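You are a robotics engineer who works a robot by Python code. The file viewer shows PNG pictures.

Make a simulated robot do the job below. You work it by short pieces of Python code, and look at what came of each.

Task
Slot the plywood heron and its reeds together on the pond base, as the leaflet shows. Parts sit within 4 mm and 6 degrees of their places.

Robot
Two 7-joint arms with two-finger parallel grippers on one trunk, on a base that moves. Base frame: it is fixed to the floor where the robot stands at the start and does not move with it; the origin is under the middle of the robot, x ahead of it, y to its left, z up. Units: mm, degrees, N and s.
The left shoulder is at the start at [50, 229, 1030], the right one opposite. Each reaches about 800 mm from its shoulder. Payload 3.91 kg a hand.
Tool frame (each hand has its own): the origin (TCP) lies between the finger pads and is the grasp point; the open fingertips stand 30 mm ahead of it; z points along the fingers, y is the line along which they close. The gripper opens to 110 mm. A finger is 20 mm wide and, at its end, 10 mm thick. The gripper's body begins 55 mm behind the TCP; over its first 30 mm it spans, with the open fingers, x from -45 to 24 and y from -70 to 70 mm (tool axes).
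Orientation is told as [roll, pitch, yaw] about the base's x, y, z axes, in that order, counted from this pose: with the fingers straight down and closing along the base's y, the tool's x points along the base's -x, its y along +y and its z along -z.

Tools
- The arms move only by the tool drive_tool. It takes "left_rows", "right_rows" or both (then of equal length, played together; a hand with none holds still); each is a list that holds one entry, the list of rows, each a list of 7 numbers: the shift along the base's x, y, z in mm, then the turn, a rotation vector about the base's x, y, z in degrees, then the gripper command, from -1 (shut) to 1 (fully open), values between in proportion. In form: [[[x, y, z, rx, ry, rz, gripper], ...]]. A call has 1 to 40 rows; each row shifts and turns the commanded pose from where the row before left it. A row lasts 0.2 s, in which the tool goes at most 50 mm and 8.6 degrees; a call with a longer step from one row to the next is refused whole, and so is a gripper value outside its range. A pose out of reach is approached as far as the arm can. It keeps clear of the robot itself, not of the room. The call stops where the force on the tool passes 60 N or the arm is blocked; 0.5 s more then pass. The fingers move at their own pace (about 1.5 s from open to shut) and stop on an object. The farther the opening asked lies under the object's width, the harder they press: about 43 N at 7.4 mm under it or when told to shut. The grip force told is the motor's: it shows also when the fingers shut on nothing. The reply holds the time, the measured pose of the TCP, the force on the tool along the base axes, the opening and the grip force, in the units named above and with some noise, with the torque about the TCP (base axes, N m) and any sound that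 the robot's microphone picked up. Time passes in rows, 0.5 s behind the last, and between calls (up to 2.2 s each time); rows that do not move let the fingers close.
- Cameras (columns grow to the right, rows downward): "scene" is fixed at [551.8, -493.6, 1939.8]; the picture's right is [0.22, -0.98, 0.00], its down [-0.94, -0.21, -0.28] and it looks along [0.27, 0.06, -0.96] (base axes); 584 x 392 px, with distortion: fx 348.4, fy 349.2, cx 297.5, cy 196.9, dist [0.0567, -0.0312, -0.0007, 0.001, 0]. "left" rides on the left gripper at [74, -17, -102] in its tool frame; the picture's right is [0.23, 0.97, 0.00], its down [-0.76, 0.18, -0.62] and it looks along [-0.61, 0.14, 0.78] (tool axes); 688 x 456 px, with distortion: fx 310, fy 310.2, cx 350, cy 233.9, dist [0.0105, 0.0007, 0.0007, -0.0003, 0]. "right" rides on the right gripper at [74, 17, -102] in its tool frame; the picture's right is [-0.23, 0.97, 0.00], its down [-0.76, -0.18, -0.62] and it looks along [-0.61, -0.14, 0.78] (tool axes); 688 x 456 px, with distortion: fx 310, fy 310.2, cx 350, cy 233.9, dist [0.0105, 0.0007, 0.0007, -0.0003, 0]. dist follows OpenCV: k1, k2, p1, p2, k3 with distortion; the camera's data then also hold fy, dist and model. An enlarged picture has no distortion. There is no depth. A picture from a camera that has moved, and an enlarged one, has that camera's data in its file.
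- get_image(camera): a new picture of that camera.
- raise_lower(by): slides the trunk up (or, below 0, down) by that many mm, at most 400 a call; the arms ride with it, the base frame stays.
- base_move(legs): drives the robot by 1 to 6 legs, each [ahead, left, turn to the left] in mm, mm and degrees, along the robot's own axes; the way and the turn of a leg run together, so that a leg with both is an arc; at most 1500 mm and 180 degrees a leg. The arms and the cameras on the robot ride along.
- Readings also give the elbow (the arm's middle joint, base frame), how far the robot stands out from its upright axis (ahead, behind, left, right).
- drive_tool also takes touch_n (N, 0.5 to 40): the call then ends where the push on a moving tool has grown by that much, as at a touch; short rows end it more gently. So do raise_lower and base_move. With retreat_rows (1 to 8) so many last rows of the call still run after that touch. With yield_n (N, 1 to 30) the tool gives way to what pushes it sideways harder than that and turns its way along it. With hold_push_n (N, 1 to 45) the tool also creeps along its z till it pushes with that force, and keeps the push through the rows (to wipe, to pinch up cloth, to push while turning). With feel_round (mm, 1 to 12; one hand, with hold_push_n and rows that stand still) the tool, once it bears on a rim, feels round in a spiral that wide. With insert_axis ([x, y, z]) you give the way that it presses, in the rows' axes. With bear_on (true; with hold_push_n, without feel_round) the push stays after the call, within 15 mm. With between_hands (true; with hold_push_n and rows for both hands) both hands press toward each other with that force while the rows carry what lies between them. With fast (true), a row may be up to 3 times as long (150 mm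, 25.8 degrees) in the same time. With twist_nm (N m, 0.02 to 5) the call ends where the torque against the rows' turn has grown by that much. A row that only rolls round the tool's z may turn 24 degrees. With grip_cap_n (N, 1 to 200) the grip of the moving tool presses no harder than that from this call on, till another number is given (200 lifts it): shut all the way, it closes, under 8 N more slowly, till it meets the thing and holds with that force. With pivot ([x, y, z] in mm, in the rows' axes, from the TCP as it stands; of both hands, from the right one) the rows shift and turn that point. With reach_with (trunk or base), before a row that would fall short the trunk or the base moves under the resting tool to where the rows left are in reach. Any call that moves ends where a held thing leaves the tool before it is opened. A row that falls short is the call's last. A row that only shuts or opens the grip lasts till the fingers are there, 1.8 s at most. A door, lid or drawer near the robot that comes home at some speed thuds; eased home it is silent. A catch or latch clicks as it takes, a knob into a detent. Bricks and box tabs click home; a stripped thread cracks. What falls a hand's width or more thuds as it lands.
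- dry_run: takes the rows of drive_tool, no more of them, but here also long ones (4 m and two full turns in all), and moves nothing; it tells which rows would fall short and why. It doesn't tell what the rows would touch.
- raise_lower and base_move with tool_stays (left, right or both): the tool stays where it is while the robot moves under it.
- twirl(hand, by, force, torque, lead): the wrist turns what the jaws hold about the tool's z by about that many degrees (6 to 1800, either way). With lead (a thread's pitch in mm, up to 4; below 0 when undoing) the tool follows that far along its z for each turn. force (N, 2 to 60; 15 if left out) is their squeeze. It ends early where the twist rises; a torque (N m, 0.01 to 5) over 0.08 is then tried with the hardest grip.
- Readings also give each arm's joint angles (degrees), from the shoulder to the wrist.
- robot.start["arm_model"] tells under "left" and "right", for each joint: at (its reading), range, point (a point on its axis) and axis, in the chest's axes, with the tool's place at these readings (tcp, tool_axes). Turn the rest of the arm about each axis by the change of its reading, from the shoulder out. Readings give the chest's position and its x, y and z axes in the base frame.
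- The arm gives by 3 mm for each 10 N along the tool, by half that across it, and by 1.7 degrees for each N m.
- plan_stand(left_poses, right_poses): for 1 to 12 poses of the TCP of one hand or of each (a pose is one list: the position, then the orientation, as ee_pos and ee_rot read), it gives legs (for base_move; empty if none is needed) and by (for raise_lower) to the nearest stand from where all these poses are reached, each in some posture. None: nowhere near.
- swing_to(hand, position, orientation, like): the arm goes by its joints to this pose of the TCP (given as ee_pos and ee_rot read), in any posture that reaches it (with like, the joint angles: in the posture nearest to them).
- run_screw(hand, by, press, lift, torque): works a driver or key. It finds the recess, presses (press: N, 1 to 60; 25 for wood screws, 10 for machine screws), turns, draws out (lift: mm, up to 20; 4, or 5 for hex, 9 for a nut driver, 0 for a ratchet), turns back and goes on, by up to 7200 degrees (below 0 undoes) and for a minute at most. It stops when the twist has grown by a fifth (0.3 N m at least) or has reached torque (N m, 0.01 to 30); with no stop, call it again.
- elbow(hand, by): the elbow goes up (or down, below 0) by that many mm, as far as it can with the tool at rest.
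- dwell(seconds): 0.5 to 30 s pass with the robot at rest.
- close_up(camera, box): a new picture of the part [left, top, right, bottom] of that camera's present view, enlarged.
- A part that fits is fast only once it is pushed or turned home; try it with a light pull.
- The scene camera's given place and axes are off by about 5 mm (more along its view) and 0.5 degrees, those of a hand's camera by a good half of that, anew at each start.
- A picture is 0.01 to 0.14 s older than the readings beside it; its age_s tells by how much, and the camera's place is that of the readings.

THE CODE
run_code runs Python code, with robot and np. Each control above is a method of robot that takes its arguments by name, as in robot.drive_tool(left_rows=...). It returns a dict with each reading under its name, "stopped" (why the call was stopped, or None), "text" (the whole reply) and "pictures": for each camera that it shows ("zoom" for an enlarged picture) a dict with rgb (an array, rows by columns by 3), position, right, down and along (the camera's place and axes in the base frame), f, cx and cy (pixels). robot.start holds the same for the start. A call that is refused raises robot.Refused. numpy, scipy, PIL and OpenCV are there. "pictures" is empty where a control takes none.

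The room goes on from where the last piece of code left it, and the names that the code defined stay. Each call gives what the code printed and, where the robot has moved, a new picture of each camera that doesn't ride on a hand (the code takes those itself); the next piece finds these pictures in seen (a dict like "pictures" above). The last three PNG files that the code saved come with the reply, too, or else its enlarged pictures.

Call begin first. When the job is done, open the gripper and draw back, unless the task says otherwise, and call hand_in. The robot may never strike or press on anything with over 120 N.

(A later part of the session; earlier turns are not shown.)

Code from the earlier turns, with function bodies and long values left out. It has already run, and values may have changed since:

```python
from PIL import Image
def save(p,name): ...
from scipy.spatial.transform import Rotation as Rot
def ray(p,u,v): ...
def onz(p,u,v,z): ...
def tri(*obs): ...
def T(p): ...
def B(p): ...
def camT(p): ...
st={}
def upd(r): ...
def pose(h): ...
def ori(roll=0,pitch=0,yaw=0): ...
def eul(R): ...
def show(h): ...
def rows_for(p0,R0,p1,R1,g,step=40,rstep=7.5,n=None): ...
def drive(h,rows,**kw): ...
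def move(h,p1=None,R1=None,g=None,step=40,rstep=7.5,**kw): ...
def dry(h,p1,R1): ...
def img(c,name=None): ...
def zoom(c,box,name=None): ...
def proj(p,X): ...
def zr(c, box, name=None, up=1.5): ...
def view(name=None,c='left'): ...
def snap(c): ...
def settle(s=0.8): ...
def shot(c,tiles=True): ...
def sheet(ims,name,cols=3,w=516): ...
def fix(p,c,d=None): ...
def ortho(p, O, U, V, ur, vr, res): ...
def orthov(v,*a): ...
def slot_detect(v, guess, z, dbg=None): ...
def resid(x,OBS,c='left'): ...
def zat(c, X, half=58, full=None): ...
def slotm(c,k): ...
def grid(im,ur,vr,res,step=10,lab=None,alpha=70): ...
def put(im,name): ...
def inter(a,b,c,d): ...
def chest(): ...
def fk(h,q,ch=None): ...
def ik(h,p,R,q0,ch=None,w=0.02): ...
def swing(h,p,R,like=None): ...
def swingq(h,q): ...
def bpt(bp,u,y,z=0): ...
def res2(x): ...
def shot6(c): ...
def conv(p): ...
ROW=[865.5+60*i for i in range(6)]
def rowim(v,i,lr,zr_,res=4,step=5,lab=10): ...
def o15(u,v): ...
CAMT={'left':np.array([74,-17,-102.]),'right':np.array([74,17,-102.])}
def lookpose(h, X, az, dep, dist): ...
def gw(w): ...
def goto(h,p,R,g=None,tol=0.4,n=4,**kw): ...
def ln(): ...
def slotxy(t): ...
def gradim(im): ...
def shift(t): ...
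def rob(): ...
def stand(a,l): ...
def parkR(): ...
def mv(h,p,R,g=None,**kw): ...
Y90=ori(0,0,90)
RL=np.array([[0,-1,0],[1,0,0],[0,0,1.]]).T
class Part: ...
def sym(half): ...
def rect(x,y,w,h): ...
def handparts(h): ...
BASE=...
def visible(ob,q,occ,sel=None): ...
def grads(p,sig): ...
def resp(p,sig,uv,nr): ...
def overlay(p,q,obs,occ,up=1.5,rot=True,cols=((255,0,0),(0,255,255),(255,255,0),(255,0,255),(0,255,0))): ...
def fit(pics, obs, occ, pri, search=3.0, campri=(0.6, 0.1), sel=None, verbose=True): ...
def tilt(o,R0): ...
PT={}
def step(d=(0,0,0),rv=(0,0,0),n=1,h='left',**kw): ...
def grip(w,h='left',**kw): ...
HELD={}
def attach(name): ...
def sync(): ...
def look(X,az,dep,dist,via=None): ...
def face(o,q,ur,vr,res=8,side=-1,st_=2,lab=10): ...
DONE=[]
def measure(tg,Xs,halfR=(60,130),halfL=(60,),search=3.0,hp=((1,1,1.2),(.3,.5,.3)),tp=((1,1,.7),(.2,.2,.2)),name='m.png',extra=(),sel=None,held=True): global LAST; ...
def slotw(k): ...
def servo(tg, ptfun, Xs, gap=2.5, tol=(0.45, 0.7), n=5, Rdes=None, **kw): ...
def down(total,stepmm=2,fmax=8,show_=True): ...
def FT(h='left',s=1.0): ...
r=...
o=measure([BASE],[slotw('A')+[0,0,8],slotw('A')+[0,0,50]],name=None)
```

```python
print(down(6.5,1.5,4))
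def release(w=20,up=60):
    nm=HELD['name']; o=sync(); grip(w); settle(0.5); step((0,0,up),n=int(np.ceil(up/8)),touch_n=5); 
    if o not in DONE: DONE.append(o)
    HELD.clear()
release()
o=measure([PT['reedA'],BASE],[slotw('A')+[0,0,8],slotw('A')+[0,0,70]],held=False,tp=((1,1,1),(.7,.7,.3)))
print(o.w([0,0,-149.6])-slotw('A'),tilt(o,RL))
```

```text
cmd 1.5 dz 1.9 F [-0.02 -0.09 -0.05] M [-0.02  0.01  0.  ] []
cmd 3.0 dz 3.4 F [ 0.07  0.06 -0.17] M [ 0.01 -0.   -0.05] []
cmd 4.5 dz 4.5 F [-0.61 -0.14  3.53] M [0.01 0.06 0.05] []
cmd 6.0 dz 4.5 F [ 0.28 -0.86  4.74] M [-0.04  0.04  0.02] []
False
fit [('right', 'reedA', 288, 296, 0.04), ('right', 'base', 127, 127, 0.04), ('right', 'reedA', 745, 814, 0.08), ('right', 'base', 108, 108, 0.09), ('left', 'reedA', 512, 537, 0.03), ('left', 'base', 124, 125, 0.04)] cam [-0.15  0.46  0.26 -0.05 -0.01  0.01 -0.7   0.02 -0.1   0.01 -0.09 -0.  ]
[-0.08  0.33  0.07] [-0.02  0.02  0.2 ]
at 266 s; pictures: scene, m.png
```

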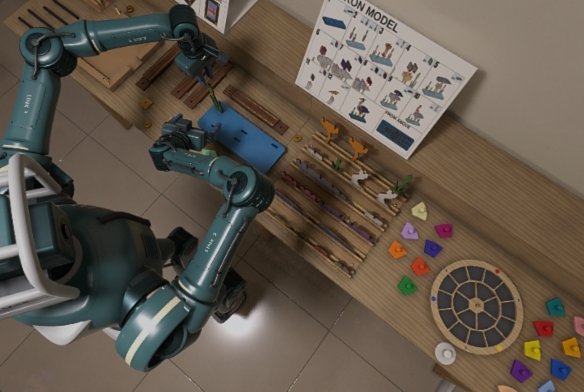

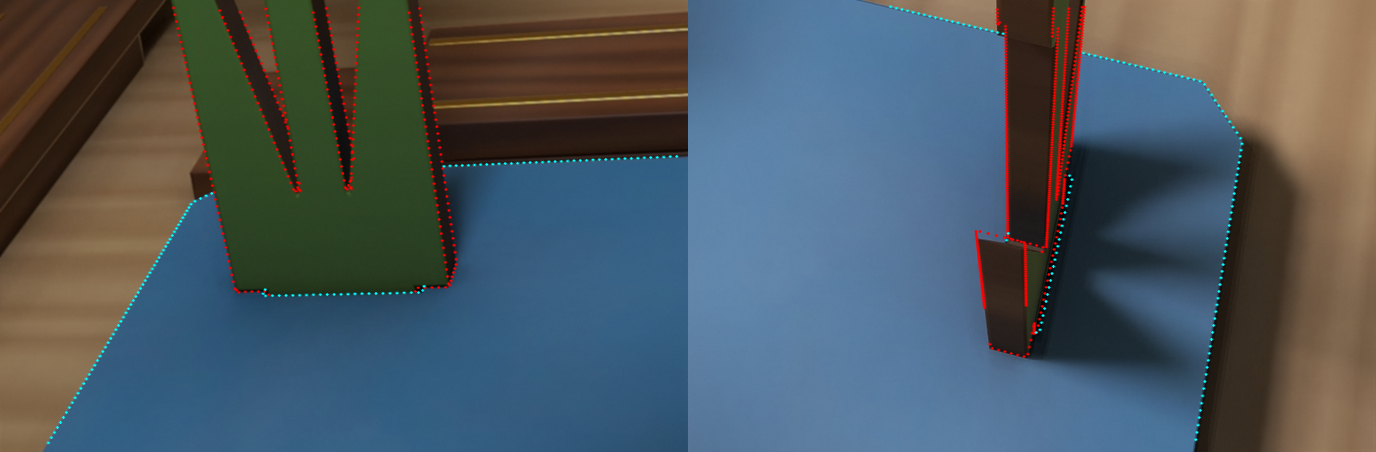

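```python
from scipy.spatial import cKDTree
SW=3.2
def ts(s,ht,hb,ht2=None,cw=1.8,cd=3.5):   # slot from the top, left to right
    ht2=ht if ht2 is None else ht2
    return [(s-SW-cw,ht),(s-SW,ht-cd),(s-SW,hb),(s+SW,hb),(s+SW,ht2-cd),(s+SW+cw,ht2)]
def bs(s,hb,ht,hb2=None,cw=1.8,cd=3.5):   # slot from the bottom, right to left
    hb2=hb if hb2 is None else hb2
    return [(s+SW+cw,hb),(s+SW,hb+cd),(s+SW,ht),(s-SW,ht),(s-SW,hb2+cd),(s-SW-cw,hb2)]
POLY={}
POLY['reedS']=sym([(3.5,0),(3.5,-8),(7,-14),(7,-38),(3.5,-44),(3.5,-90.5),(4.2,-90.5),(19,-50),(16,-99.6),(11,-99.6),(11,-114.6),(9,-117.6)])
POLY['leg']=[(-32,0)]+ts(-20,0,-16)+ts(20,0,-16)+[(32,0),(32,-28),(8,-52),(7,-52),(12,-82),(5,-132),(-5,-132),(2,-82),(-3,-52),(-4.7,-52),(-32,-28)]
POLY['hip']=[(-30,-5),(-28.5,-1.5),(-25,0)]+ts(0,0,-14)+[(25,0),(28.5,-1.5),(30,-5),(30,-36),(-30,-36)]
POLY['body']=[(-97.5,-13),(-88,0)]+ts(-80,0,-20)+ts(-52,0,-20)+ts(0,0,-24)+[(12,0)]+ts(48,-5,-24,-8)+ts(78,-15.5,-36,-20)+ts(106,-29,-46,-36)+[(135,-53),(-80,-53),(-96.5,-36)]
POLY['pink']=[(-29,-9),(-27,-3),(-22,0)]+ts(-14,0,-18)+ts(14,0,-18)+[(22,0),(27,-3),(29,-9),(29,-48),(-29,-48)]
POLY['purple']=[(-46,-9),(-44,-3)]+ts(-34,0,-20)+ts(34,0,-20)+[(44,-3),(46,-9),(46,-36),(-46,-36)]
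POLY['wing']=[(-34,-29),(-24,-8),(0,0),(48,-6),(116,-32),(110,-35),(-31,-35)]
POLY['beak']=[(-66,-21),(-30,-10),(-12,0),(18,-2),(44,-10),(25,-14),(26,-21)]
POLY['black']=sym([(11,0),(16,-3),(19,-10),(19,-23)])
POLY['red']=sym([(13,0),(21.5,-5),(26,-16),(26,-31)])
POLY['headx']=[(-25,-5),(-23.5,-1.5),(-20,0)]+ts(0,0,-13)+[(20,0),(23.5,-1.5),(25,-5),(25,-29),(-25,-29)]
POLY['neck']=[(-14,0)]+ts(0,0,-14)+[(14,0),(14,-30.5),(10,-30.5),(8.5,-46),(7.2,-51),(-7.2,-74),(-7.2,-92),(4.5,-113),(14,-113),(31,-126),(-26,-126),(-26,-113),(-20.5,-113),(-27.5,-100),(-28.7,-95),(-28.7,-70),(-27.5,-65),(-12.5,-43),(-11.2,-30.5),(-14,-30.5)]
for nm,k,row,l,z in [('reedB','reedS',4,-67,973.5),('leg1','leg',5,14,1013.5),('leg2','leg',5,-90,1013.5),('hip1','hip',4,20,906.5),('hip2','hip',3,-255,906.5),('body','body',3,-48.5,923),('pink1','pink',2,30.5,917.5),('pink2','pink',2,-45,917.5),('purple1','purple',2,-137,905.5),('purple2','purple',2,-248,905.5),('wing1','wing',1,23,904.5),('wing2','wing',1,-163,904.5),('beak','beak',0,-25,890),('black','black',0,-115,891.5),('red','red',0,-187,900),('headx','headx',0,-262,898),('neck1','neck',4,-151,1006),('neck2','neck',4,-251,1006)]:
    PT[nm]=Part(nm,POLY[k],[ROW[row]-0.5,l,z],RL); PT[nm].kind=k
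PT['reedC'].P=np.array([1165,-263,1024.])
def boxpts(x,y,z,sp=5):
    g=[np.linspace(a,b,max(2,int(abs(b-a)/sp)+1)) for a,b in(x,y,z)]; P=np.stack(np.meshgrid(*g,indexing='ij'),-1); m=np.zeros(P.shape[:3],bool)
    m[[0,-1]]=1;m[:,[0,-1]]=1;m[:,:,[0,-1]]=1; return P[m]
def handpts(h,w):
    o=[boxpts((-45,24),(-55,55),(-55,-100),4),boxpts((-40,40),(-40,40),(-100,-230),8),boxpts((48,100),CAMT[h][1]+np.array([-26,26]),(-80,-135),6)]
    for sg in(-1,1): o+=[boxpts((-10,10),(sg*w/2,sg*(w/2+11)),(0,31),2.5),boxpts((-11,11),(sg*w/2,sg*(w/2+15)),(0,-55),3)]
    return np.vstack(o)
def clearance(h,p1,R1,w=None,skip=(),heldtoo=True,p0R0=None):
    p0,R0=p0R0 or pose(h); w=st[h+'_grip_width'] if w is None else w; hp=handpts(h,w); hn=HELD.get('name')
    if h=='left' and hn and heldtoo: hp=np.vstack([hp,HELD['p']+PT[hn].pts@HELD['R'].T])
    if hn: sync()
    ob=[o for k,o in PT.items() if k not in skip and not(h=='left' and k==hn)]
    oh='right' if h=='left' else 'left'; po,Ro=pose(oh)
    pts=[o.w(o.pts) for o in ob]+[po+handpts(oh,st[oh+'_grip_width'])@Ro.T]; lab=np.concatenate([[i]*len(x) for i,x in enumerate(pts)]); nm=[o.name for o in ob]+[oh]
    tr=cKDTree(np.vstack(pts)); rv=Rot.from_matrix(R1@R0.T).as_rotvec(); n=int(max(2,np.linalg.norm(p1-p0)/6,np.linalg.norm(rv)*30)); best=(60,'none')
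    for t in np.linspace(0,1,n+1)[1:]:
        X=p0+(p1-p0)*t+hp@(Rot.from_rotvec(rv*t).as_matrix()@R0).T
        d,i=tr.query(X,distance_upper_bound=60); k=d.argmin()
        if d[k]<best[0]: best=(round(float(d[k]),1),nm[lab[i[k]]])
        fl=np.where((X[:,1]<70)&(X[:,1]>-305),np.where(X[:,0]>1090,880,870),np.where(X[:,1]<420,875,885)); dz=np.where(X[:,0]>810,X[:,2]-fl,99).min()
        db=(1217+np.maximum(X[:,2]-986,0)*0.58-X[:,0]).min()
        if dz<best[0]: best=(round(float(dz),1),'table')
        if db<best[0]: best=(round(float(db),1),'riser')
    return best
def mv(h,p,R,g=None,mind=12,skip=(),heldtoo=True,**kw):
    p=np.array(p,float); d=dry(h,p,R)
    if 'every row' not in d: raise RuntimeError(d)
    w=None if g is None else max((g+1)*55,st[h+'_grip_width'])
    c=clearance(h,p,R,w,skip,heldtoo)
    if c[0]<mind: raise RuntimeError('too near: %s %s'%(c,p))
    return move(h,p,R,g,**kw)
def parkR():
    r0=rob(); p,R=pose('right')
    if p[0]>r0[0]+380: mv('right',[r0[0]+370,p[1]-30,p[2]+30],R)
    mv('right',[r0[0]+360,r0[1]-200,1230],ori(0,-45,50))
def parkL(z=1200):
    r0=rob(); p,R=pose('left')
    if p[2]<z-3: mv('left',[p[0],p[1],z],R,mind=3)
    mv('left',[r0[0]+410,r0[1]+190,max(z,p[2])],R)
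    if p[2]>z+10 or np.abs(R-Y90).max()>0.05: mv('left',[r0[0]+410,r0[1]+190,z],Y90)
def survey(nm,s0=0,zc=1085,half=100):
    o=PT[nm]; g=o.w([s0,0,0]); zc=max(zc,g[2]+75)
    stand(min(567,max(470,g[0]-530)),g[1]-150)
    pics=[]; hh=min(o.hi[1]-o.lo[1],120)/2
    for R,dv in((ori(0,0,35),(-0.19,-0.06)),(Y90,(0,-0.08))):
        dz=zc+102-(g[2]-hh); p=np.array([g[0]+dv[0]*dz+(10 if dv[0] else 0),g[1]+dv[1]*dz,zc])
        mv('left',p,R,g=gw(70)); settle(0.6); pics.append((zat('left',o.w([s0,0,-hh]),half),'left'))
    occ=[x for x in PT.values() if np.linalg.norm(x.P-o.P)<200]+handparts('left')
    zr_=882 if g[0]>1090 else 872
    Q=fit(pics,[o],occ,[((1.5,2,1),(1,.5,.3))],search=4,sel=lambda X:X[:,2]>zr_+3)
    print(nm,o.P,tilt(o,RL)); put(np.hstack([overlay(p,q,[o],occ,1) for (p,c),q in zip(pics,Q)]),'p.png')
def pick(nm,s0,depth,w=22,R=None,mind=5,lift=40):
    # depth: how far the fingertips reach below the part's origin
    o=PT[nm]; R=Y90 if R is None else R; g=o.w([s0,0,-depth])-R[:,2]*30
    grip(w); p=pose('left')[0]; mv('left',[g[0],g[1],p[2]],R)
    if p[2]>g[2]+depth+12: mv('left',g+[0,0,depth+12],R,skip=(nm,),mind=mind)
    settle(0.5); r=mv('left',g,R,skip=(nm,),mind=mind,step=8,touch_n=4)
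    if r['stopped']: return False
    settle(0.5); print('at',pose('left')[0]-g); grip(None); print('gripped',st['left_grip_width'],FT()); attach(nm); HELD['p'][1]=0
    r=step((0,0,lift),n=int(lift/4),touch_n=8); print('lifted',st['left_grip_width'],FT()); return not r['stopped']
MS=(470,170)
parkR(); parkL(); survey('reedC')
```

```text
stand [ 560.24 -418.83   -0.74] None
fit [('left', 'reedC', 664, 685, 0.07), ('left', 'reedC', 613, 673, 0.06)] cam [-0.18 -0.06 -0.06  0.01 -0.01 -0.01 -0.05  0.21  0.02 -0.02 -0.02  0.01]
reedC [1164.41 -263.01 1023.67] [-0.04  0.03  0.  ]
at 284 s; pictures: scene, p.png
```

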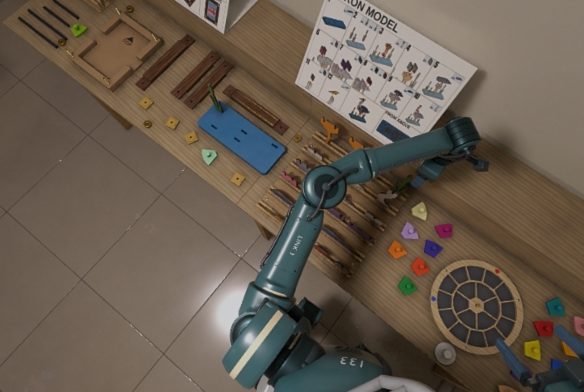

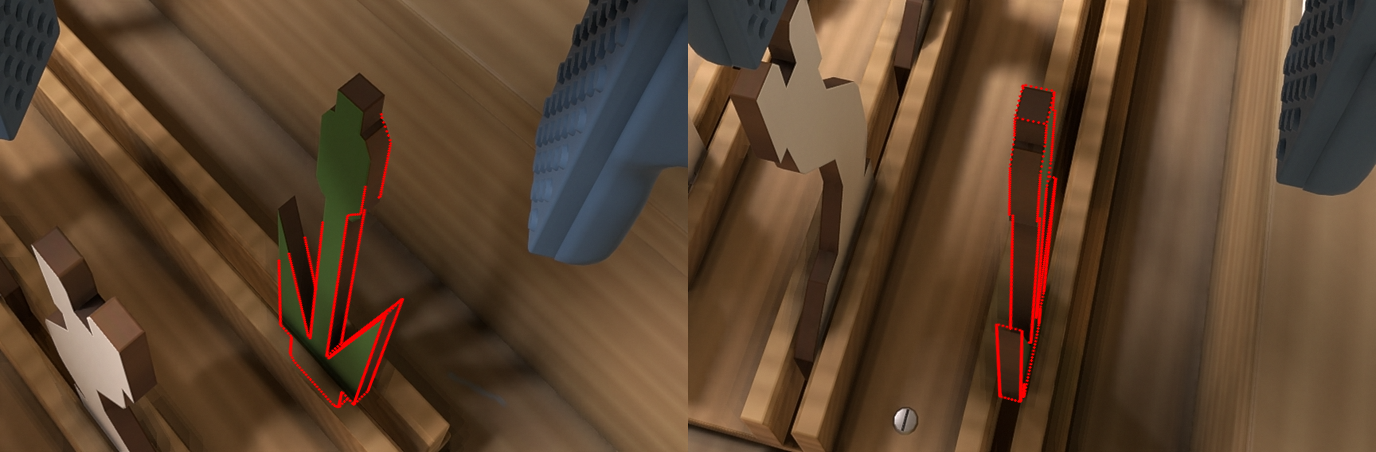

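```python
def survey(nm,s0=0,zc=1085,half=100,dl=150):
    o=PT[nm]; g=o.w([s0,0,0]); zc=max(zc,g[2]+75)
    stand(min(565,max(470,g[0]-530)),g[1]-dl)
    pics=[]; hh=min(o.hi[1]-o.lo[1],120)/2
    for R,dv in((ori(0,0,35),(-0.19,-0.06)),(Y90,(0,-0.08))):
        dz=zc+102-(g[2]-hh); p=np.array([g[0]+dv[0]*dz+(10 if dv[0] else 0),g[1]+dv[1]*dz,zc])
        mv('left',p,R,g=gw(80)); settle(0.6); pics.append((zat('left',o.w([s0,0,-hh]),half),'left'))
    occ=[x for x in PT.values() if np.linalg.norm(x.P-o.P)<200]
    zr_=882 if g[0]>1090 else 872
    Q=fit(pics,[o],occ,[((1.5,2,1),(1,.5,.3))],search=4,sel=lambda X:X[:,2]>zr_+3)
    print(nm,o.P,tilt(o,RL)); put(np.hstack([overlay(p,q,[o],occ,1) for (p,c),q in zip(pics,Q)]),'p.png')
def carry(z=1200):
    parkL(z); stand(*MS)
def bring(pt,X,Rp,zc=None,gap=12):
    # held part's point pt goes to X+gap, with the part's axes Rp
    R=Rp@HELD['R'].T; p=np.array(X,float)+[0,0,gap]-R@(HELD['p']+HELD['R']@np.array(pt,float)); p0=pose('left')[0]
    zc=max(p0[2],p[2]) if zc is None else zc
    if zc>p0[2]+2: mv('left',[p0[0],p0[1],zc],pose('left')[1])
    mv('left',[p[0],p[1],zc],R); mv('left',p,R,mind=5,step=20); settle(0.5)
def servo(tg,ptfun,Xs,gap=3.0,tol=(0.6,0.6),n=4,Rdes=None,**kw):
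    for i in range(n):
        o=measure(tg,Xs,**kw); attach(o.name); a,b=ptfun(o); e=a-b
        rv=np.zeros(3) if Rdes is None else -tilt(o,Rdes())
        print('off',e,'turn needed',rv)
        SV['e']=e
        if abs(e[0])<tol[0] and abs(e[1])<tol[1] and e[2]<gap+1.5 and np.abs(rv).max()<0.8: return True
        if i==n-1: break
        rv=np.where(np.abs(rv)>0.5,rv,0); p=pose('left')[0]
        k=1.0 if np.linalg.norm(e[:2])>1.5 else 0.75
        d=-e*[k,k,1]+[0,0,gap]-(Rot.from_rotvec(rv,degrees=True).apply(a-p)-(a-p))
        step(d,rv,n=max(2,int(np.linalg.norm(d)/3)))
    return False
SV={}
_fit=fit
def fit(*a,**k):
    k.setdefault('verbose',VERB); return _fit(*a,**k)
VERB=False
assert pick('reedC',0,39)
carry(); bring([0,0,-167.6],slotw('C'),RL)
look(slotw('C')+[0,0,55],20,18,270)
print(servo([BASE],lambda o:(o.w([0,0,-167.6]),slotw('C')),[slotw('C')+[0,0,8],slotw('C')+[0,0,50]],Rdes=lambda:RL,tol=(0.5,0.9),search=4))
```

```text
at [1.4  0.62 0.33]
gripped 5.3 (array([-0.97, -0.1 , -0.08]), array([-0.01,  0.13,  0.  ]))
lifted 5.3 (array([ 0.25, -0.02, -0.19]), array([ 0.01, -0.03,  0.02]))
stand [468.05 182.53   0.46] None
Traceback (most recent call last):
  File "code54", line 40, in <module>
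    carry(); bring([0,0,-167.6],slotw('C'),RL)
             ~~~~~^^^^^^^^^^^^^^^^^^^^^^^^^^^^
  File "code54", line 20, in bring
    mv('left',[p[0],p[1],zc],R); mv('left',p,R,mind=5,step=20); settle(0.5)
    ~~^^^^^^^^^^^^^^^^^^^^^^^^^
  File "code53", line 52, in mv
    if 'every row' not in d: raise RuntimeError(d)
                             ^^^^^^^^^^^^^^^^^^^^^
RuntimeError: left hand would fall short: row 5 (row 5: the arm is stretched; short by 14.0 mm and 0.0 degrees; the last pose is in reach with the trunk moved by 50.0 mm; with reach_with the robot looks for a place from which the rows are in reach)
at 304 s; pictures: scene
```

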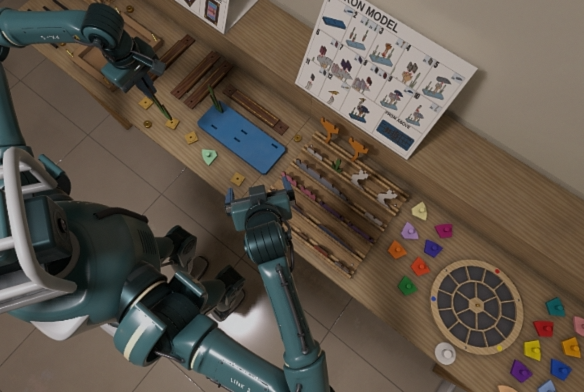

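```python
def carry(X,z=1200,da=535,dl=140):
    parkL(z); stand(X[0]-da,X[1]-dl)
carry(slotw('C')); bring([0,0,-167.6],slotw('C'),RL)
look(slotw('C')+[0,0,55],20,18,270)
print(servo([BASE],lambda o:(o.w([0,0,-167.6]),slotw('C')),[slotw('C')+[0,0,8],slotw('C')+[0,0,50]],Rdes=lambda:RL,tol=(0.5,0.9),search=4))
```

```text
stand [517.58   9.31   0.16] None
viewer [ 927.94   90.68 1007.6 ] elbow [ 874.99 -230.48 1241.8 ]
off [-0.03  1.08 12.82] turn needed [-0.03 -0.26  0.04]
off [-0.13  1.03  3.47] turn needed [-0.07 -0.2   0.1 ]
off [-0.26 -0.39  2.41] turn needed [-0.06 -0.19  0.1 ]
True
at 318 s; pictures: scene, m.png
```

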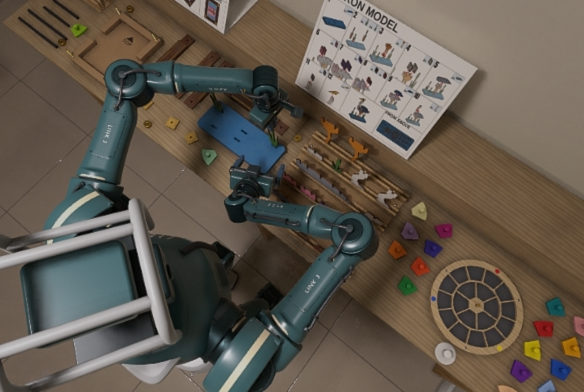

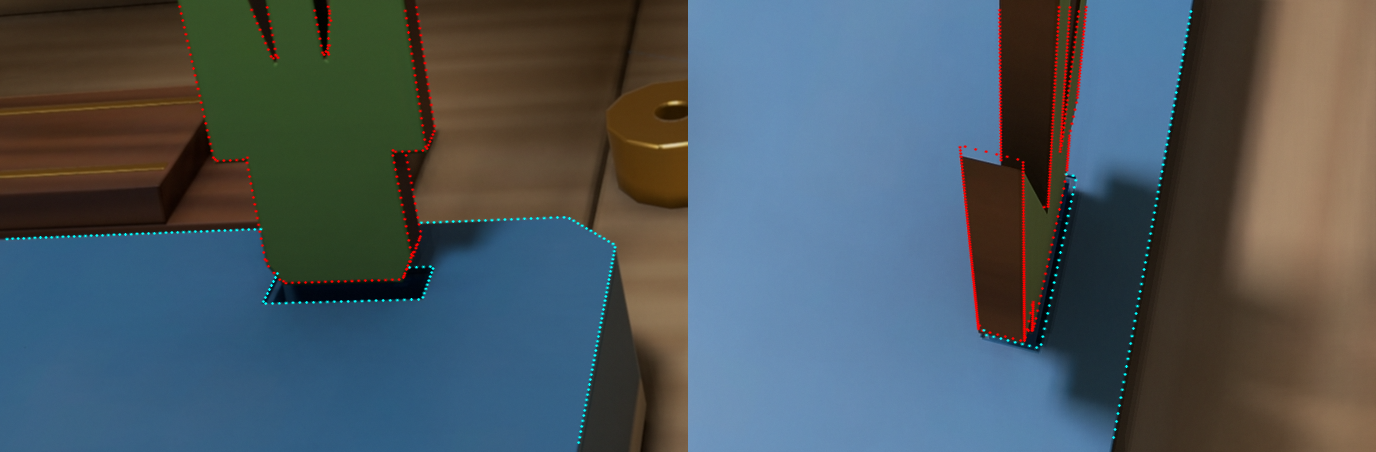

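```python
def down(total,stepmm=3,fmax=4,show_=True,lat=1.5):
    z0=pose('left')[0][2]; done=0; log=[]; ok=True
    while done<total-1e-6:
        d=min(stepmm,total-done); r=step((0,0,-d),n=max(1,int(round(d))),touch_n=fmax+1); done+=d; sp=r['stopped']
        snd=[l for l in r['text'].split('\n') if 'sound' in l.lower()]
        F,M=FT(s=0.6); log.append('%.0f:%.1f(%.1f,%.1f,%.1f)%s'%(done,z0-pose('left')[0][2],*F,snd or ''))
        if sp or F[2]>fmax or np.linalg.norm(F[:2])>2*fmax: ok=False; break
    if show_: print(' '.join(log))
    return ok
def seat_base(k,sh):
    down(25,3,4)
    Xs=[slotw(k)+[0,0,8],slotw(k)+[0,0,70]]
    o=measure([BASE],Xs); attach(o.name); e=o.w(sh)-slotw(k); print('seat',e,tilt(o,RL))
    if e[2]<0.6:
        release(); o=measure([o,BASE],Xs,held=False,tp=((1,1,1),(.7,.7,.3))); print('after',o.w(sh)-slotw(k),tilt(o,RL),BASE.P); return True
    return False
if seat_base('C',[0,0,-149.6]):
    parkR(); parkL(); survey('reedB')
```

```text
STOPPED stopped in row 3 (left hand): the force on the tool changed by as much as was asked; the commanded pose now lies on the row's line, as far along as the tool got
3:0.9(0.5,0.3,-0.0) 6:4.3(-0.1,0.1,0.0) 9:6.1(0.3,0.0,-0.5) 12:11.4(-0.1,0.1,-0.3) 15:14.0(-0.2,0.1,-0.2) 18:15.6(0.1,0.0,-0.5) 21:19.3(0.4,-0.1,0.4) 24:19.3(0.5,0.1,0.2)
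seat [ 0.1  -0.28  0.04] [0.09 0.23 0.01]
after [ 0.07 -0.29  0.02] [ 0.08 -0.04  0.07] [1007.79  257.62  873.85]
Traceback (most recent call last):
  File "code56", line 19, in <module>
    parkR(); parkL(); survey('reedB')
    ~~~~~^^
  File "code53", line 60, in parkR
    mv('right',[r0[0]+360,r0[1]-200,1230],ori(0,-45,50))
    ~~^^^^^^^^^^^^^^^^^^^^^^^^^^^^^^^^^^^^^^^^^^^^^^^^^^
  File "code53", line 52, in mv
    if 'every row' not in d: raise RuntimeError(d)
                             ^^^^^^^^^^^^^^^^^^^^^
RuntimeError: right hand would fall short: row 3, 4 (row 3: joint 4 at its end (1 is at the shoulder); short by 45.0 mm and 3.0 degrees; another posture of the arm reaches the last pose; with reach_with the robot looks for a place from which the rows are in reach)
at 336 s; pictures: scene, m.png
```

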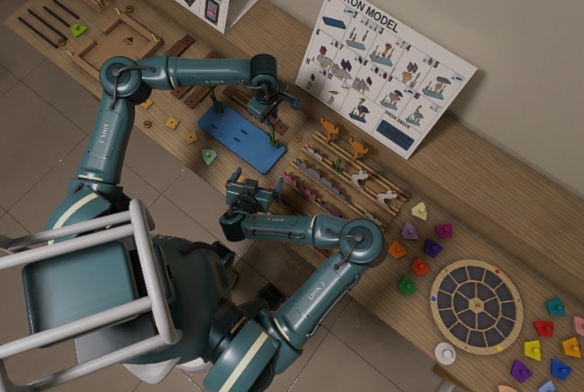

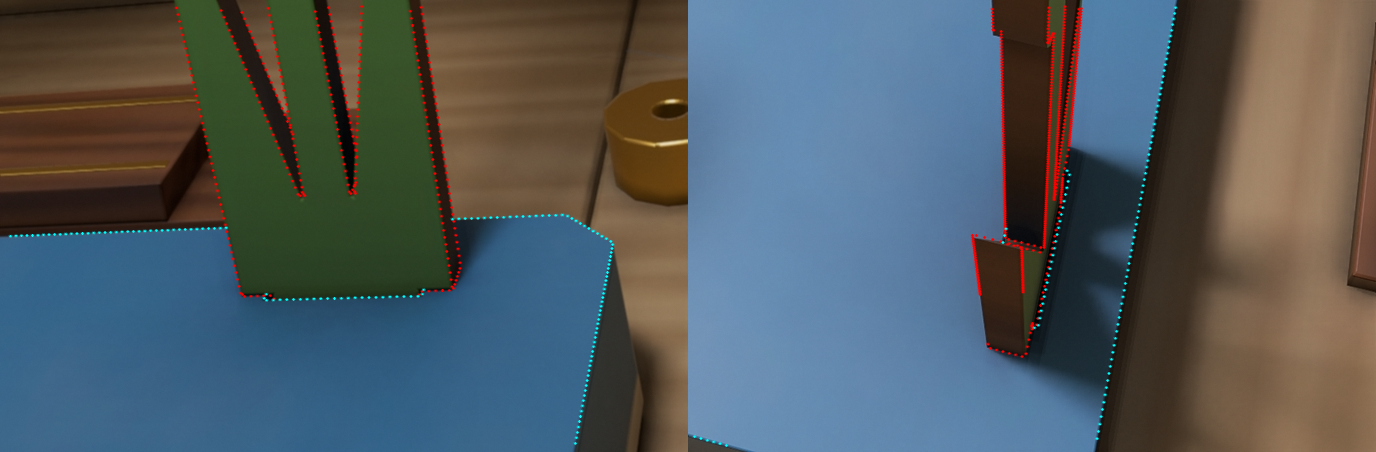

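```python
def parkR():
    r0=rob(); p,R=pose('right')
    if p[0]>r0[0]+400: mv('right',[r0[0]+385,p[1]-30,p[2]+30],R,mind=8)
    mv('right',[r0[0]+385,r0[1]-110,1180],ori(0,-22,45))
parkR(); show('right'); parkL(); survey('reedB')
```

```text
right pos [ 901.28 -103.27 1178.5 ] rot [  0.3  -22.1   45.36] F [ 0.31 -0.19  1.1 ] w 109.7 gf 0.2 q [125.2, 48.3, -98.2, 122.6, 108.9, -73.6, 29.5] stop None
stand [ 564.91 -213.74    0.36] None
reedB [1104.65  -69.39  973.21] [-0.04  0.06 -0.13]
at 349 s; pictures: scene, p.png
```

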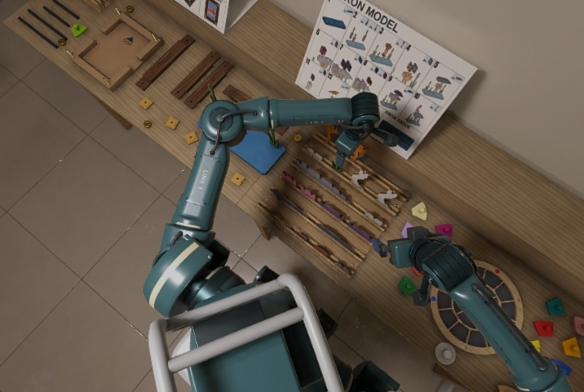

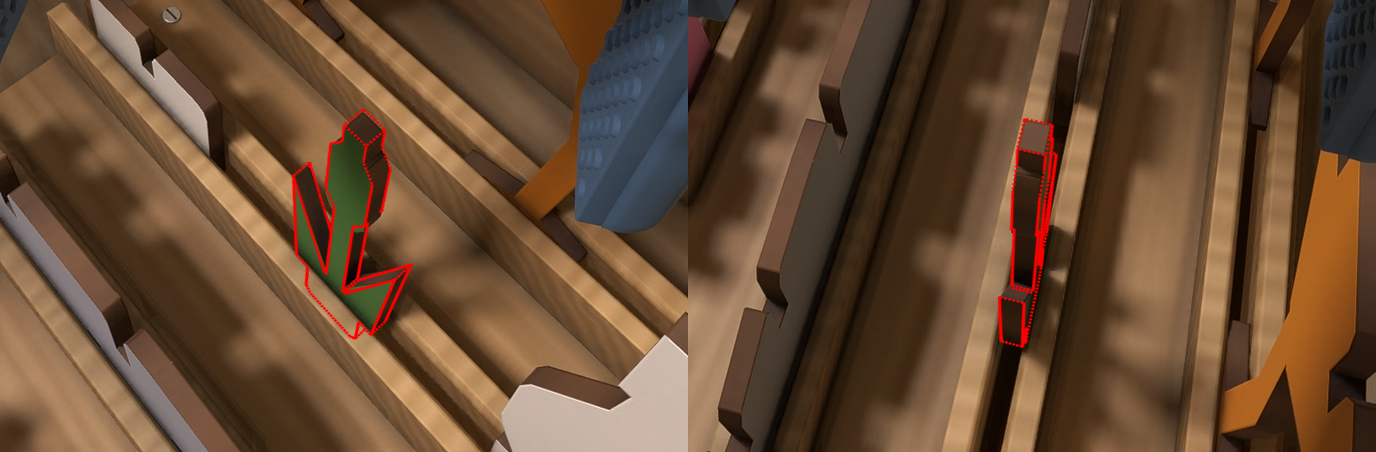

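```python
assert pick('reedB',0,24)
carry(slotw('B'),da=520,dl=170); bring([0,0,-117.6],slotw('B'),RL)
look(slotw('B')+[0,0,45],25,18,280)
print(servo([BASE],lambda o:(o.w([0,0,-117.6]),slotw('B')),[slotw('B')+[0,0,8],slotw('B')+[0,0,50]],Rdes=lambda:RL,tol=(0.5,0.9),search=4))
```

```text
at [ 0.51 -2.13  0.49]
gripped 5.0 (array([ 0.2 , -0.1 , -0.08]), array([0.  , 0.  , 0.02]))
lifted 5.0 (array([-0.08, -0.16, -0.11]), array([ 0.  , -0.01, -0.02]))
stand [458.89 184.87   0.16] None
viewer [ 854.41  285.47 1004.4 ] elbow [ 818.35  -51.97 1229.8 ]
off [-2.12 -3.66 10.54] turn needed [-0.42  0.03 -0.26]
off [1.18 0.61 3.14] turn needed [-0.46  0.06 -0.21]
off [0.3  0.6  2.96] turn needed [-0.52  0.1  -0.17]
True
at 376 s; pictures: scene, m.png
```

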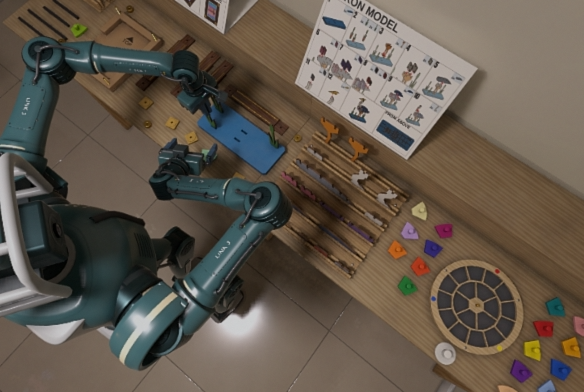

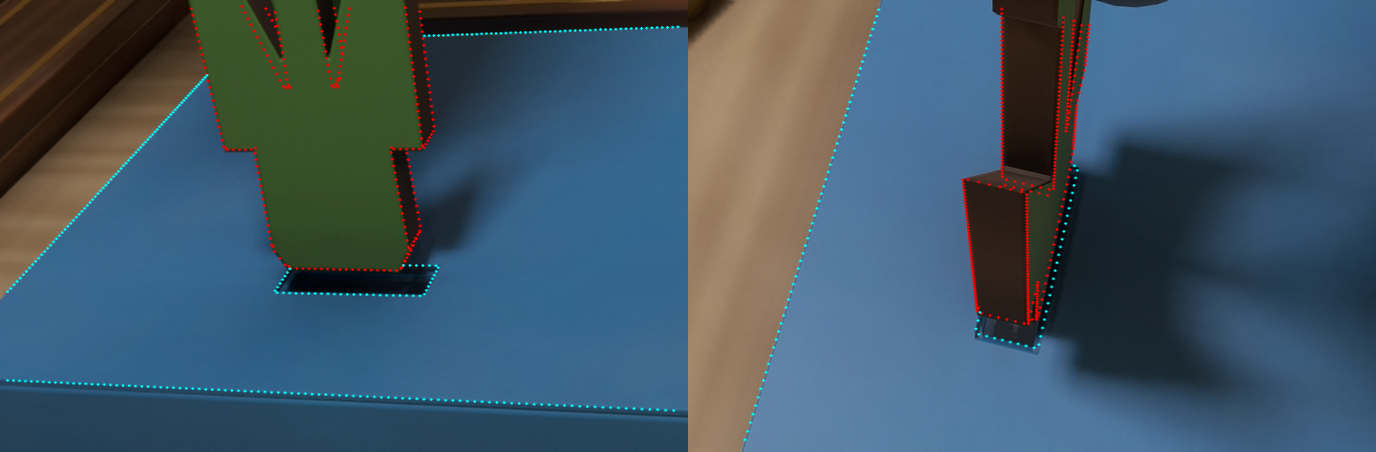

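```python
if seat_base('B',[0,0,-99.6]):
    parkR(); parkL(); survey('leg1')
```

```text
STOPPED stopped in row 3 (left hand): the force on the tool changed by as much as was asked; the commanded pose now lies on the row's line, as far along as the tool got
3:4.1(0.1,-0.1,0.0) 6:6.2(-0.3,0.1,0.1) 9:9.1(-0.0,-0.2,0.1) 12:11.9(-0.3,-1.3,0.5) 15:15.2(-0.2,-0.7,0.0) 18:17.6(-0.2,-0.2,-0.1) 21:20.7(0.0,-0.0,-0.4) 24:20.8(0.2,-0.5,0.2)
seat [0.06 0.48 0.21] [ 0.35 -0.13  0.28]
after [-0.22  0.64  2.22] [0.07 0.1  0.14] [1007.99  256.33  874.04]
stand [ 566.93 -131.66    0.36] None
leg1 [1165.33   13.49 1013.1 ] [ 0.19 -0.11  0.12]
at 407 s; pictures: scene, m.png, p.png
```

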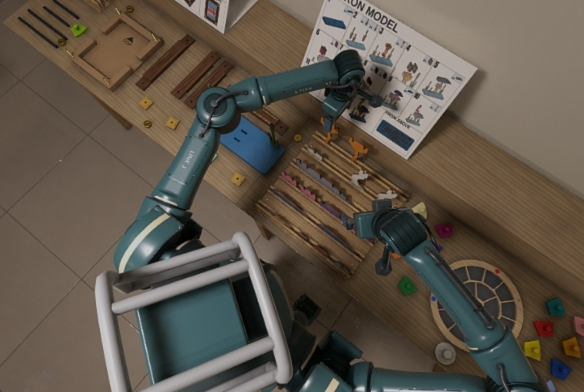

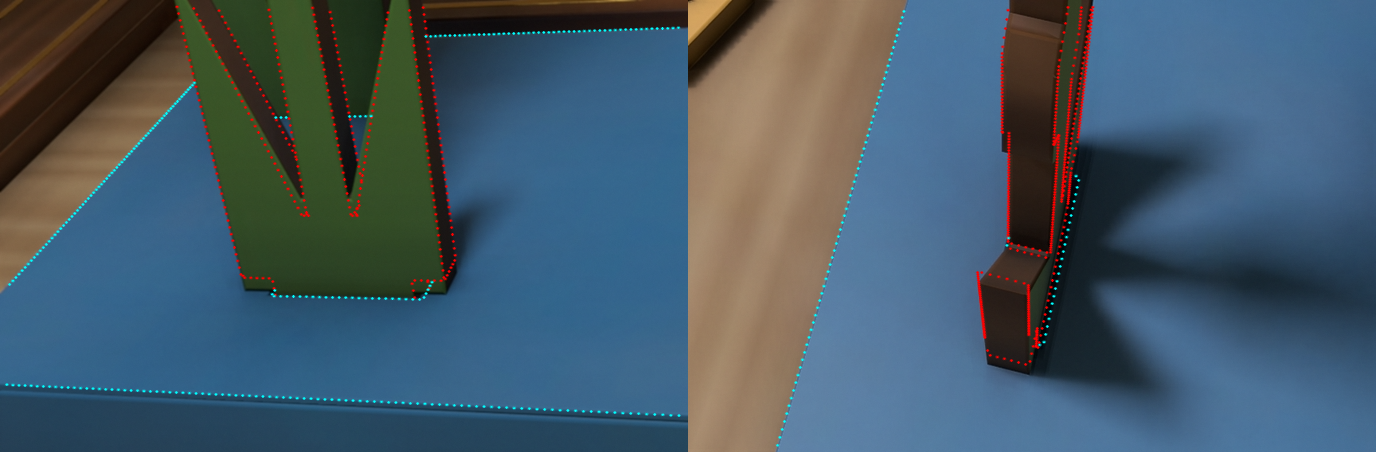

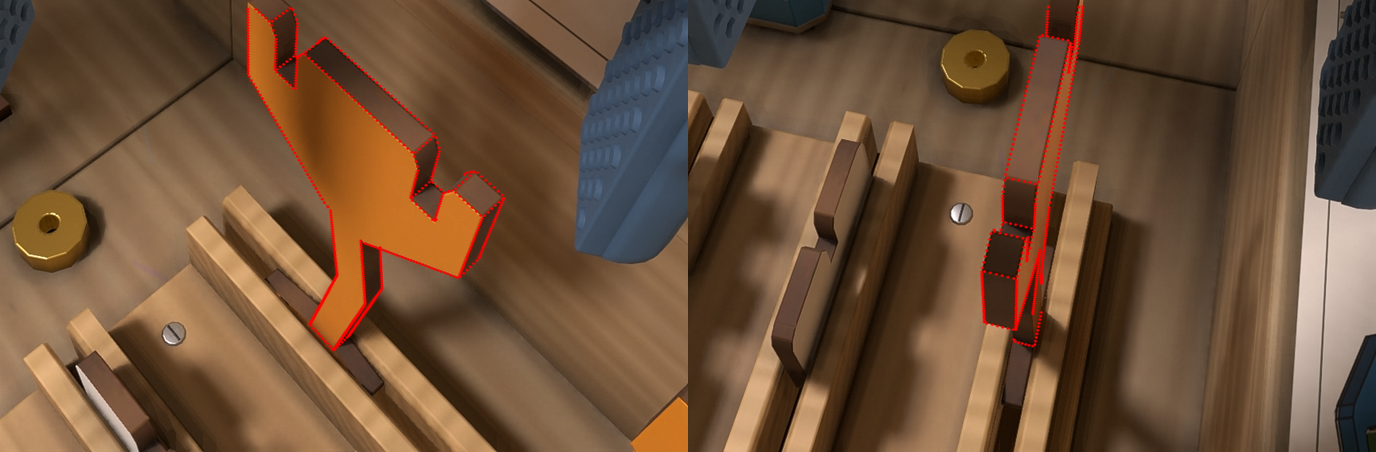

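```python
PT['reedB'].P[2]-=2.1
assert pick('leg1',0,35)
carry(slotw('L1'),da=535,dl=160); bring([0,0,-158],slotw('L1'),RL,gap=25)
look(slotw('L1')+[0,0,60],15,18,280)
o=sync(); f=img('right'); t=zat('right',o.w([0,0,-95]),130,f); t2=zat('right',o.w([0,0,-140]),60,f)
Q=fit([(t,'right'),(t2,'right')],[o],[o]+handparts('left'),[((1,1.5,1.5),(.4,.7,.3))],search=4,sel=lambda X:X[:,2]>o.P[2]-130,verbose=True); attach(o.name)
put(face(o,Q[1],(-40,40),(-115,-165),12),'a.png')
```

```text
at [ 1.87 -0.12 -2.3 ]
gripped 4.9 (array([-0.52, -0.21,  0.17]), array([0.02, 0.08, 0.  ]))
lifted 4.9 (array([-0.05,  0.4 , -0.1 ]), array([-0.01,  0.02,  0.02]))
stand [490.84  96.49   0.46] None
viewer [ 893.35  212.83 1015.6 ] elbow [ 841.11  -87.91 1268.9 ]
fit [('right', 'leg1', 300, 370, 0.16), ('right', 'leg1', 77, 77, 0.04)] cam [ 0.03  0.22  0.42 -0.04 -0.02 -0.02]
at 431 s; pictures: scene, a.png
```

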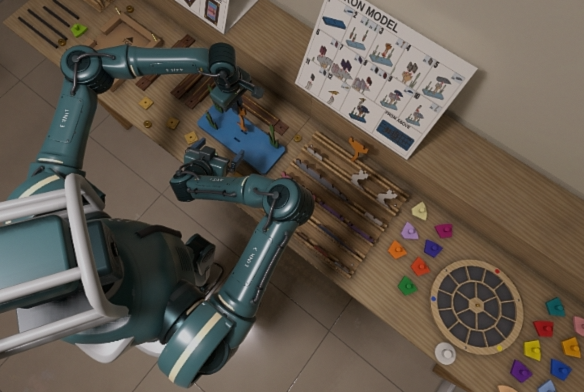

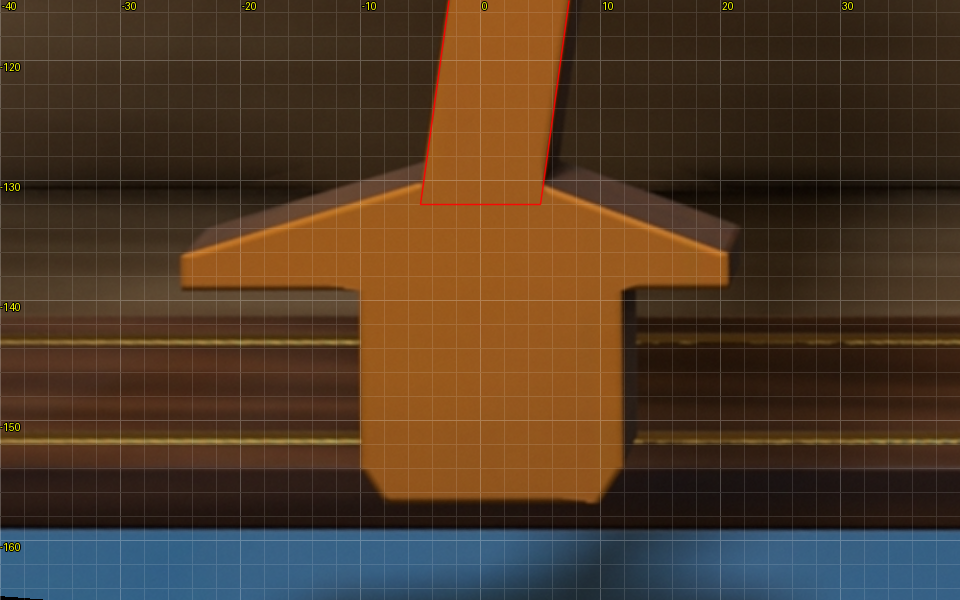

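```python
def legpoly(d): 
    return [(-32,0)]+ts(-20,0,-16)+ts(20,0,-16)+[(32,0),(32,-28)]+[(x+d,y) for x,y in [(8,-52),(7,-52),(12,-82),(5.3,-131.2),(20.7,-137),(20.7,-140),(11.9,-140),(11.9,-155),(9.9,-158),(-8.1,-158),(-10.1,-155),(-10.1,-140),(-25,-140),(-25,-137),(-4.8,-131.2),(2,-82),(-3,-52),(-4.7,-52)]]+[(-32,-28)]
o.shape(legpoly(-0.9))
t3=zat('right',o.w([0,0,-35]),70,f)
Q=fit([(t,'right'),(t2,'right'),(t3,'right')],[o],[o]+handparts('left'),[((1,1.5,1.5),(.4,.7,.3))],search=2,verbose=True); attach(o.name)
print(o.P,tilt(o,RL),HELD['p'])
put(np.hstack([face(o,Q[0],(-40,40),(5,-165),4.5,st_=5),face(o,Q[2],(-40,40),(5,-71.5),10)]),'a.png')
```

```text
fit [('right', 'leg1', 483, 581, 0.21), ('right', 'leg1', 279, 291, 0.1), ('right', 'leg1', 228, 382, 0.15)] cam [-0.01  0.04  0.41  0.02 -0.05  0.01]
[1024.35  252.19 1055.72] [ 0.1  -0.2   0.65] [ 1.91  2.23 -6.08]
at 431 s; pictures: a.png
```

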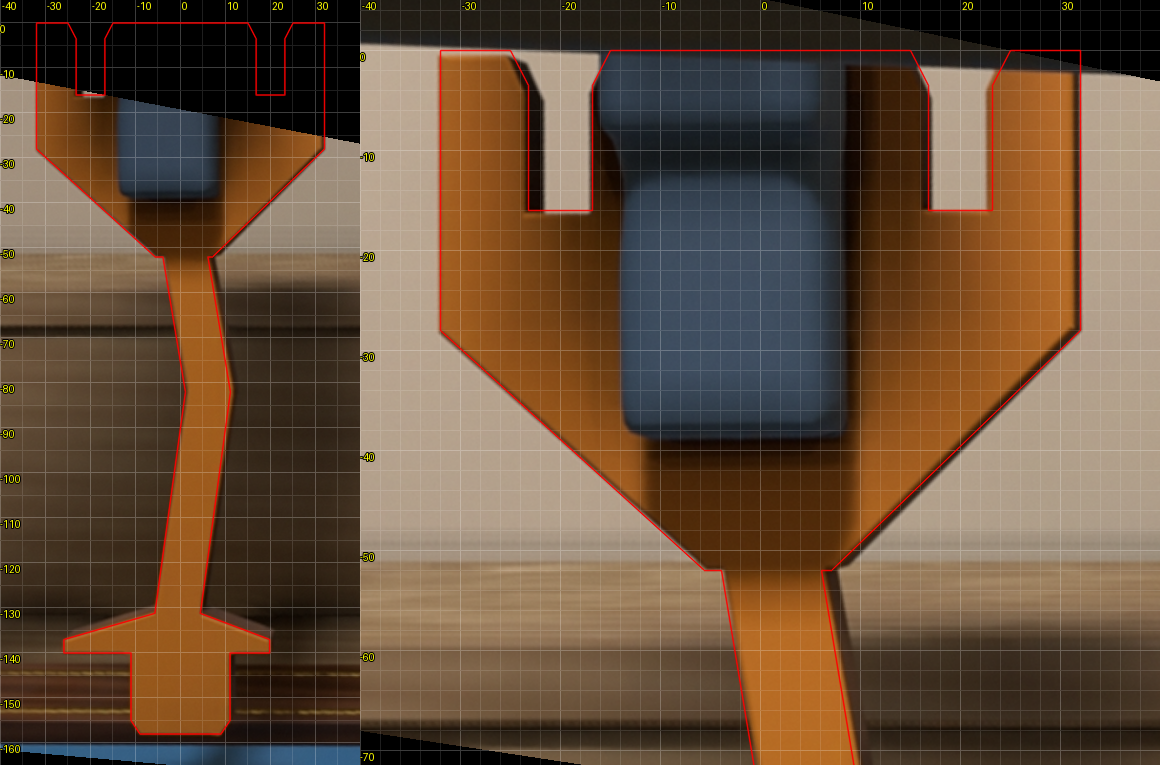

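```python
def legpoly(d): 
    return [(-32,0)]+ts(-20,0,-16)+ts(20,0,-16)+[(32,0),(32,-28)]+[(x+d,y) for x,y in [(8,-52),(7,-52),(12,-82),(5.3,-130.3),(20.7,-136.1),(20.7,-139.1),(11.9,-139.1),(11.9,-154.1),(9.9,-157.1),(-8.1,-157.1),(-10.1,-154.1),(-10.1,-139.1),(-25,-139.1),(-25,-136.1),(-4.8,-130.3),(2,-82),(-3,-52),(-4.7,-52)]]+[(-32,-28)]
POLY['leg']=legpoly(-0.9); o.shape(POLY['leg']); HELD['p'][1]=0; sync()
Q=fit([(t,'right'),(t2,'right'),(t3,'right')],[o],[o]+handparts('left'),[((1,1.5,1.5),(.4,.7,.3))],search=2,verbose=True); attach(o.name)
print(o.P,tilt(o,RL),HELD['p']); HELD['p'][1]=0
bring([0,0,-157.1],slotw('L1'),RL,gap=8)
print(servo([BASE],lambda o:(o.w([0,0,-157.1]),slotw('L1')),[slotw('L1')+[0,0,8],slotw('L1')+[0,0,70]],Rdes=lambda:RL,tol=(0.5,0.9),search=4))
```

```text
fit [('right', 'leg1', 485, 581, 0.19), ('right', 'leg1', 257, 288, 0.1), ('right', 'leg1', 216, 382, 0.19)] cam [-0.12  0.02  0.6  -0.01 -0.04  0.01]
[1024.88  252.17 1055.67] [-0.07  0.54  0.85] [ 1.94  1.71 -6.03]
off [ 0.07 -0.24  7.94] turn needed [-0.07  0.47  0.39]
off [-0.62  0.31  3.18] turn needed [0.12 0.04 0.84]
off [0.27 0.88 3.13] turn needed [-0.19  0.59  0.44]
True
at 435 s; pictures: scene, m.png
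```

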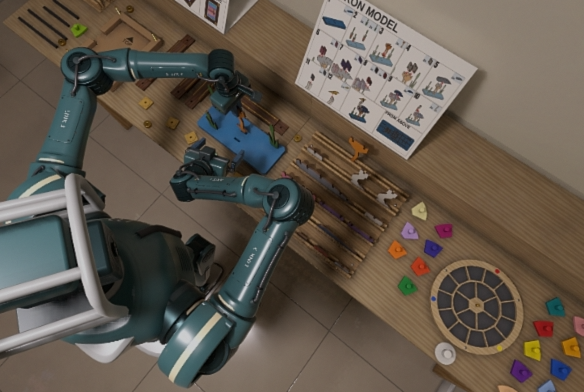

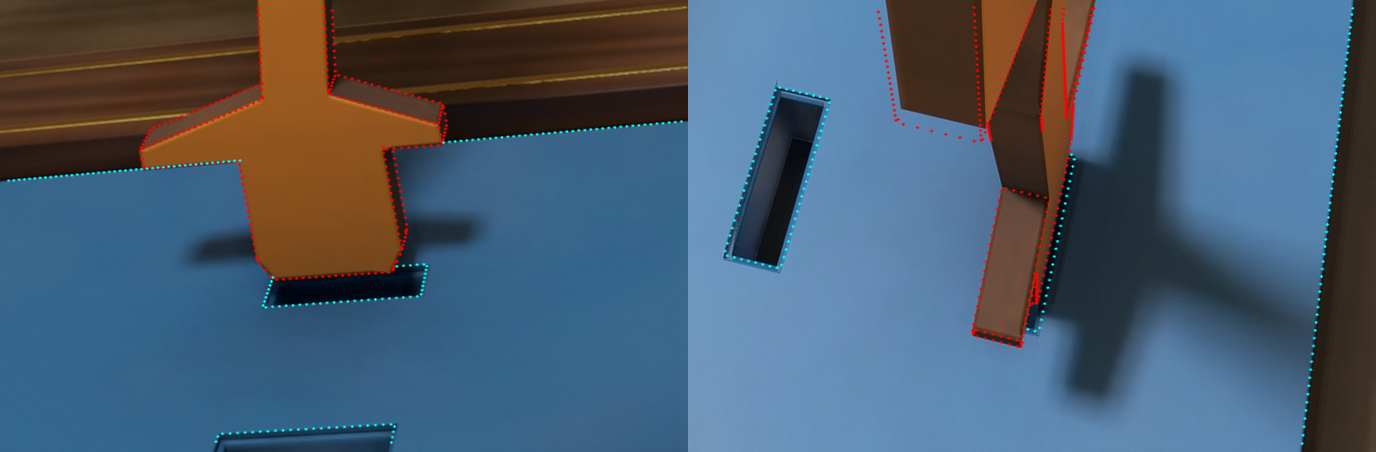

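```python
if seat_base('L1',[0,0,-139.1]):
    look(slotw('L1')+[0,0,90],15,18,280); o=PT['leg1']
    f=img('right'); t=zat('right',o.w([0,0,-70]),160,f); t2=zat('right',o.w([0,0,-125]),60,f); t3=zat('right',o.w([0,0,-30]),70,f)
    Q=fit([(t,'right'),(t2,'right'),(t3,'right')],[o,BASE],[o,BASE],[((.5,1,1),(.2,.5,.1)),((1,1,.3),(.1,.1,.1))],search=2,verbose=True)
    print(o.P,tilt(o,RL),o.w([0,0,-139.1])-slotw('L1'))
    put(np.hstack([face(o,Q[1],(-30,30),(-100,-145),10),face(o,Q[2],(-40,40),(5,-40),10)]),'a.png')
```

```text
3:3.4(0.0,0.0,0.1) 6:5.4(0.3,-0.5,0.3) 9:9.2(0.0,-0.7,0.1) 12:12.4(0.0,-0.5,-0.1) 15:15.4(-0.7,-1.3,-0.4) 18:16.4(-1.0,-2.1,0.8) 21:19.0(-0.1,-1.9,0.3) 24:21.9(-0.0,-1.9,5.7)
seat [0.23 0.23 0.03] [-0.14 -0.51 -0.43]
after [ 0.2  -0.09 -0.  ] [ 0.11 -0.03 -0.22] [1006.32  256.9   874.47]
viewer [ 891.47  214.71 1049.2 ] elbow [ 841.62  -92.3  1285.2 ]
fit [('right', 'leg1', 689, 785, 0.2), ('right', 'base', 300, 442, 0.11), ('right', 'leg1', 193, 269, 0.1), ('right', 'base', 133, 134, 0.04), ('right', 'leg1', 384, 467, 0.08)] cam [-0.36  0.36 -0.56 -0.06  0.02  0.01]
[1024.73  257.51 1013.92] [-0.08  0.24 -0.26] [-0.41 -0.05  0.42]
at 455 s; pictures: scene, m.png, a.png
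```

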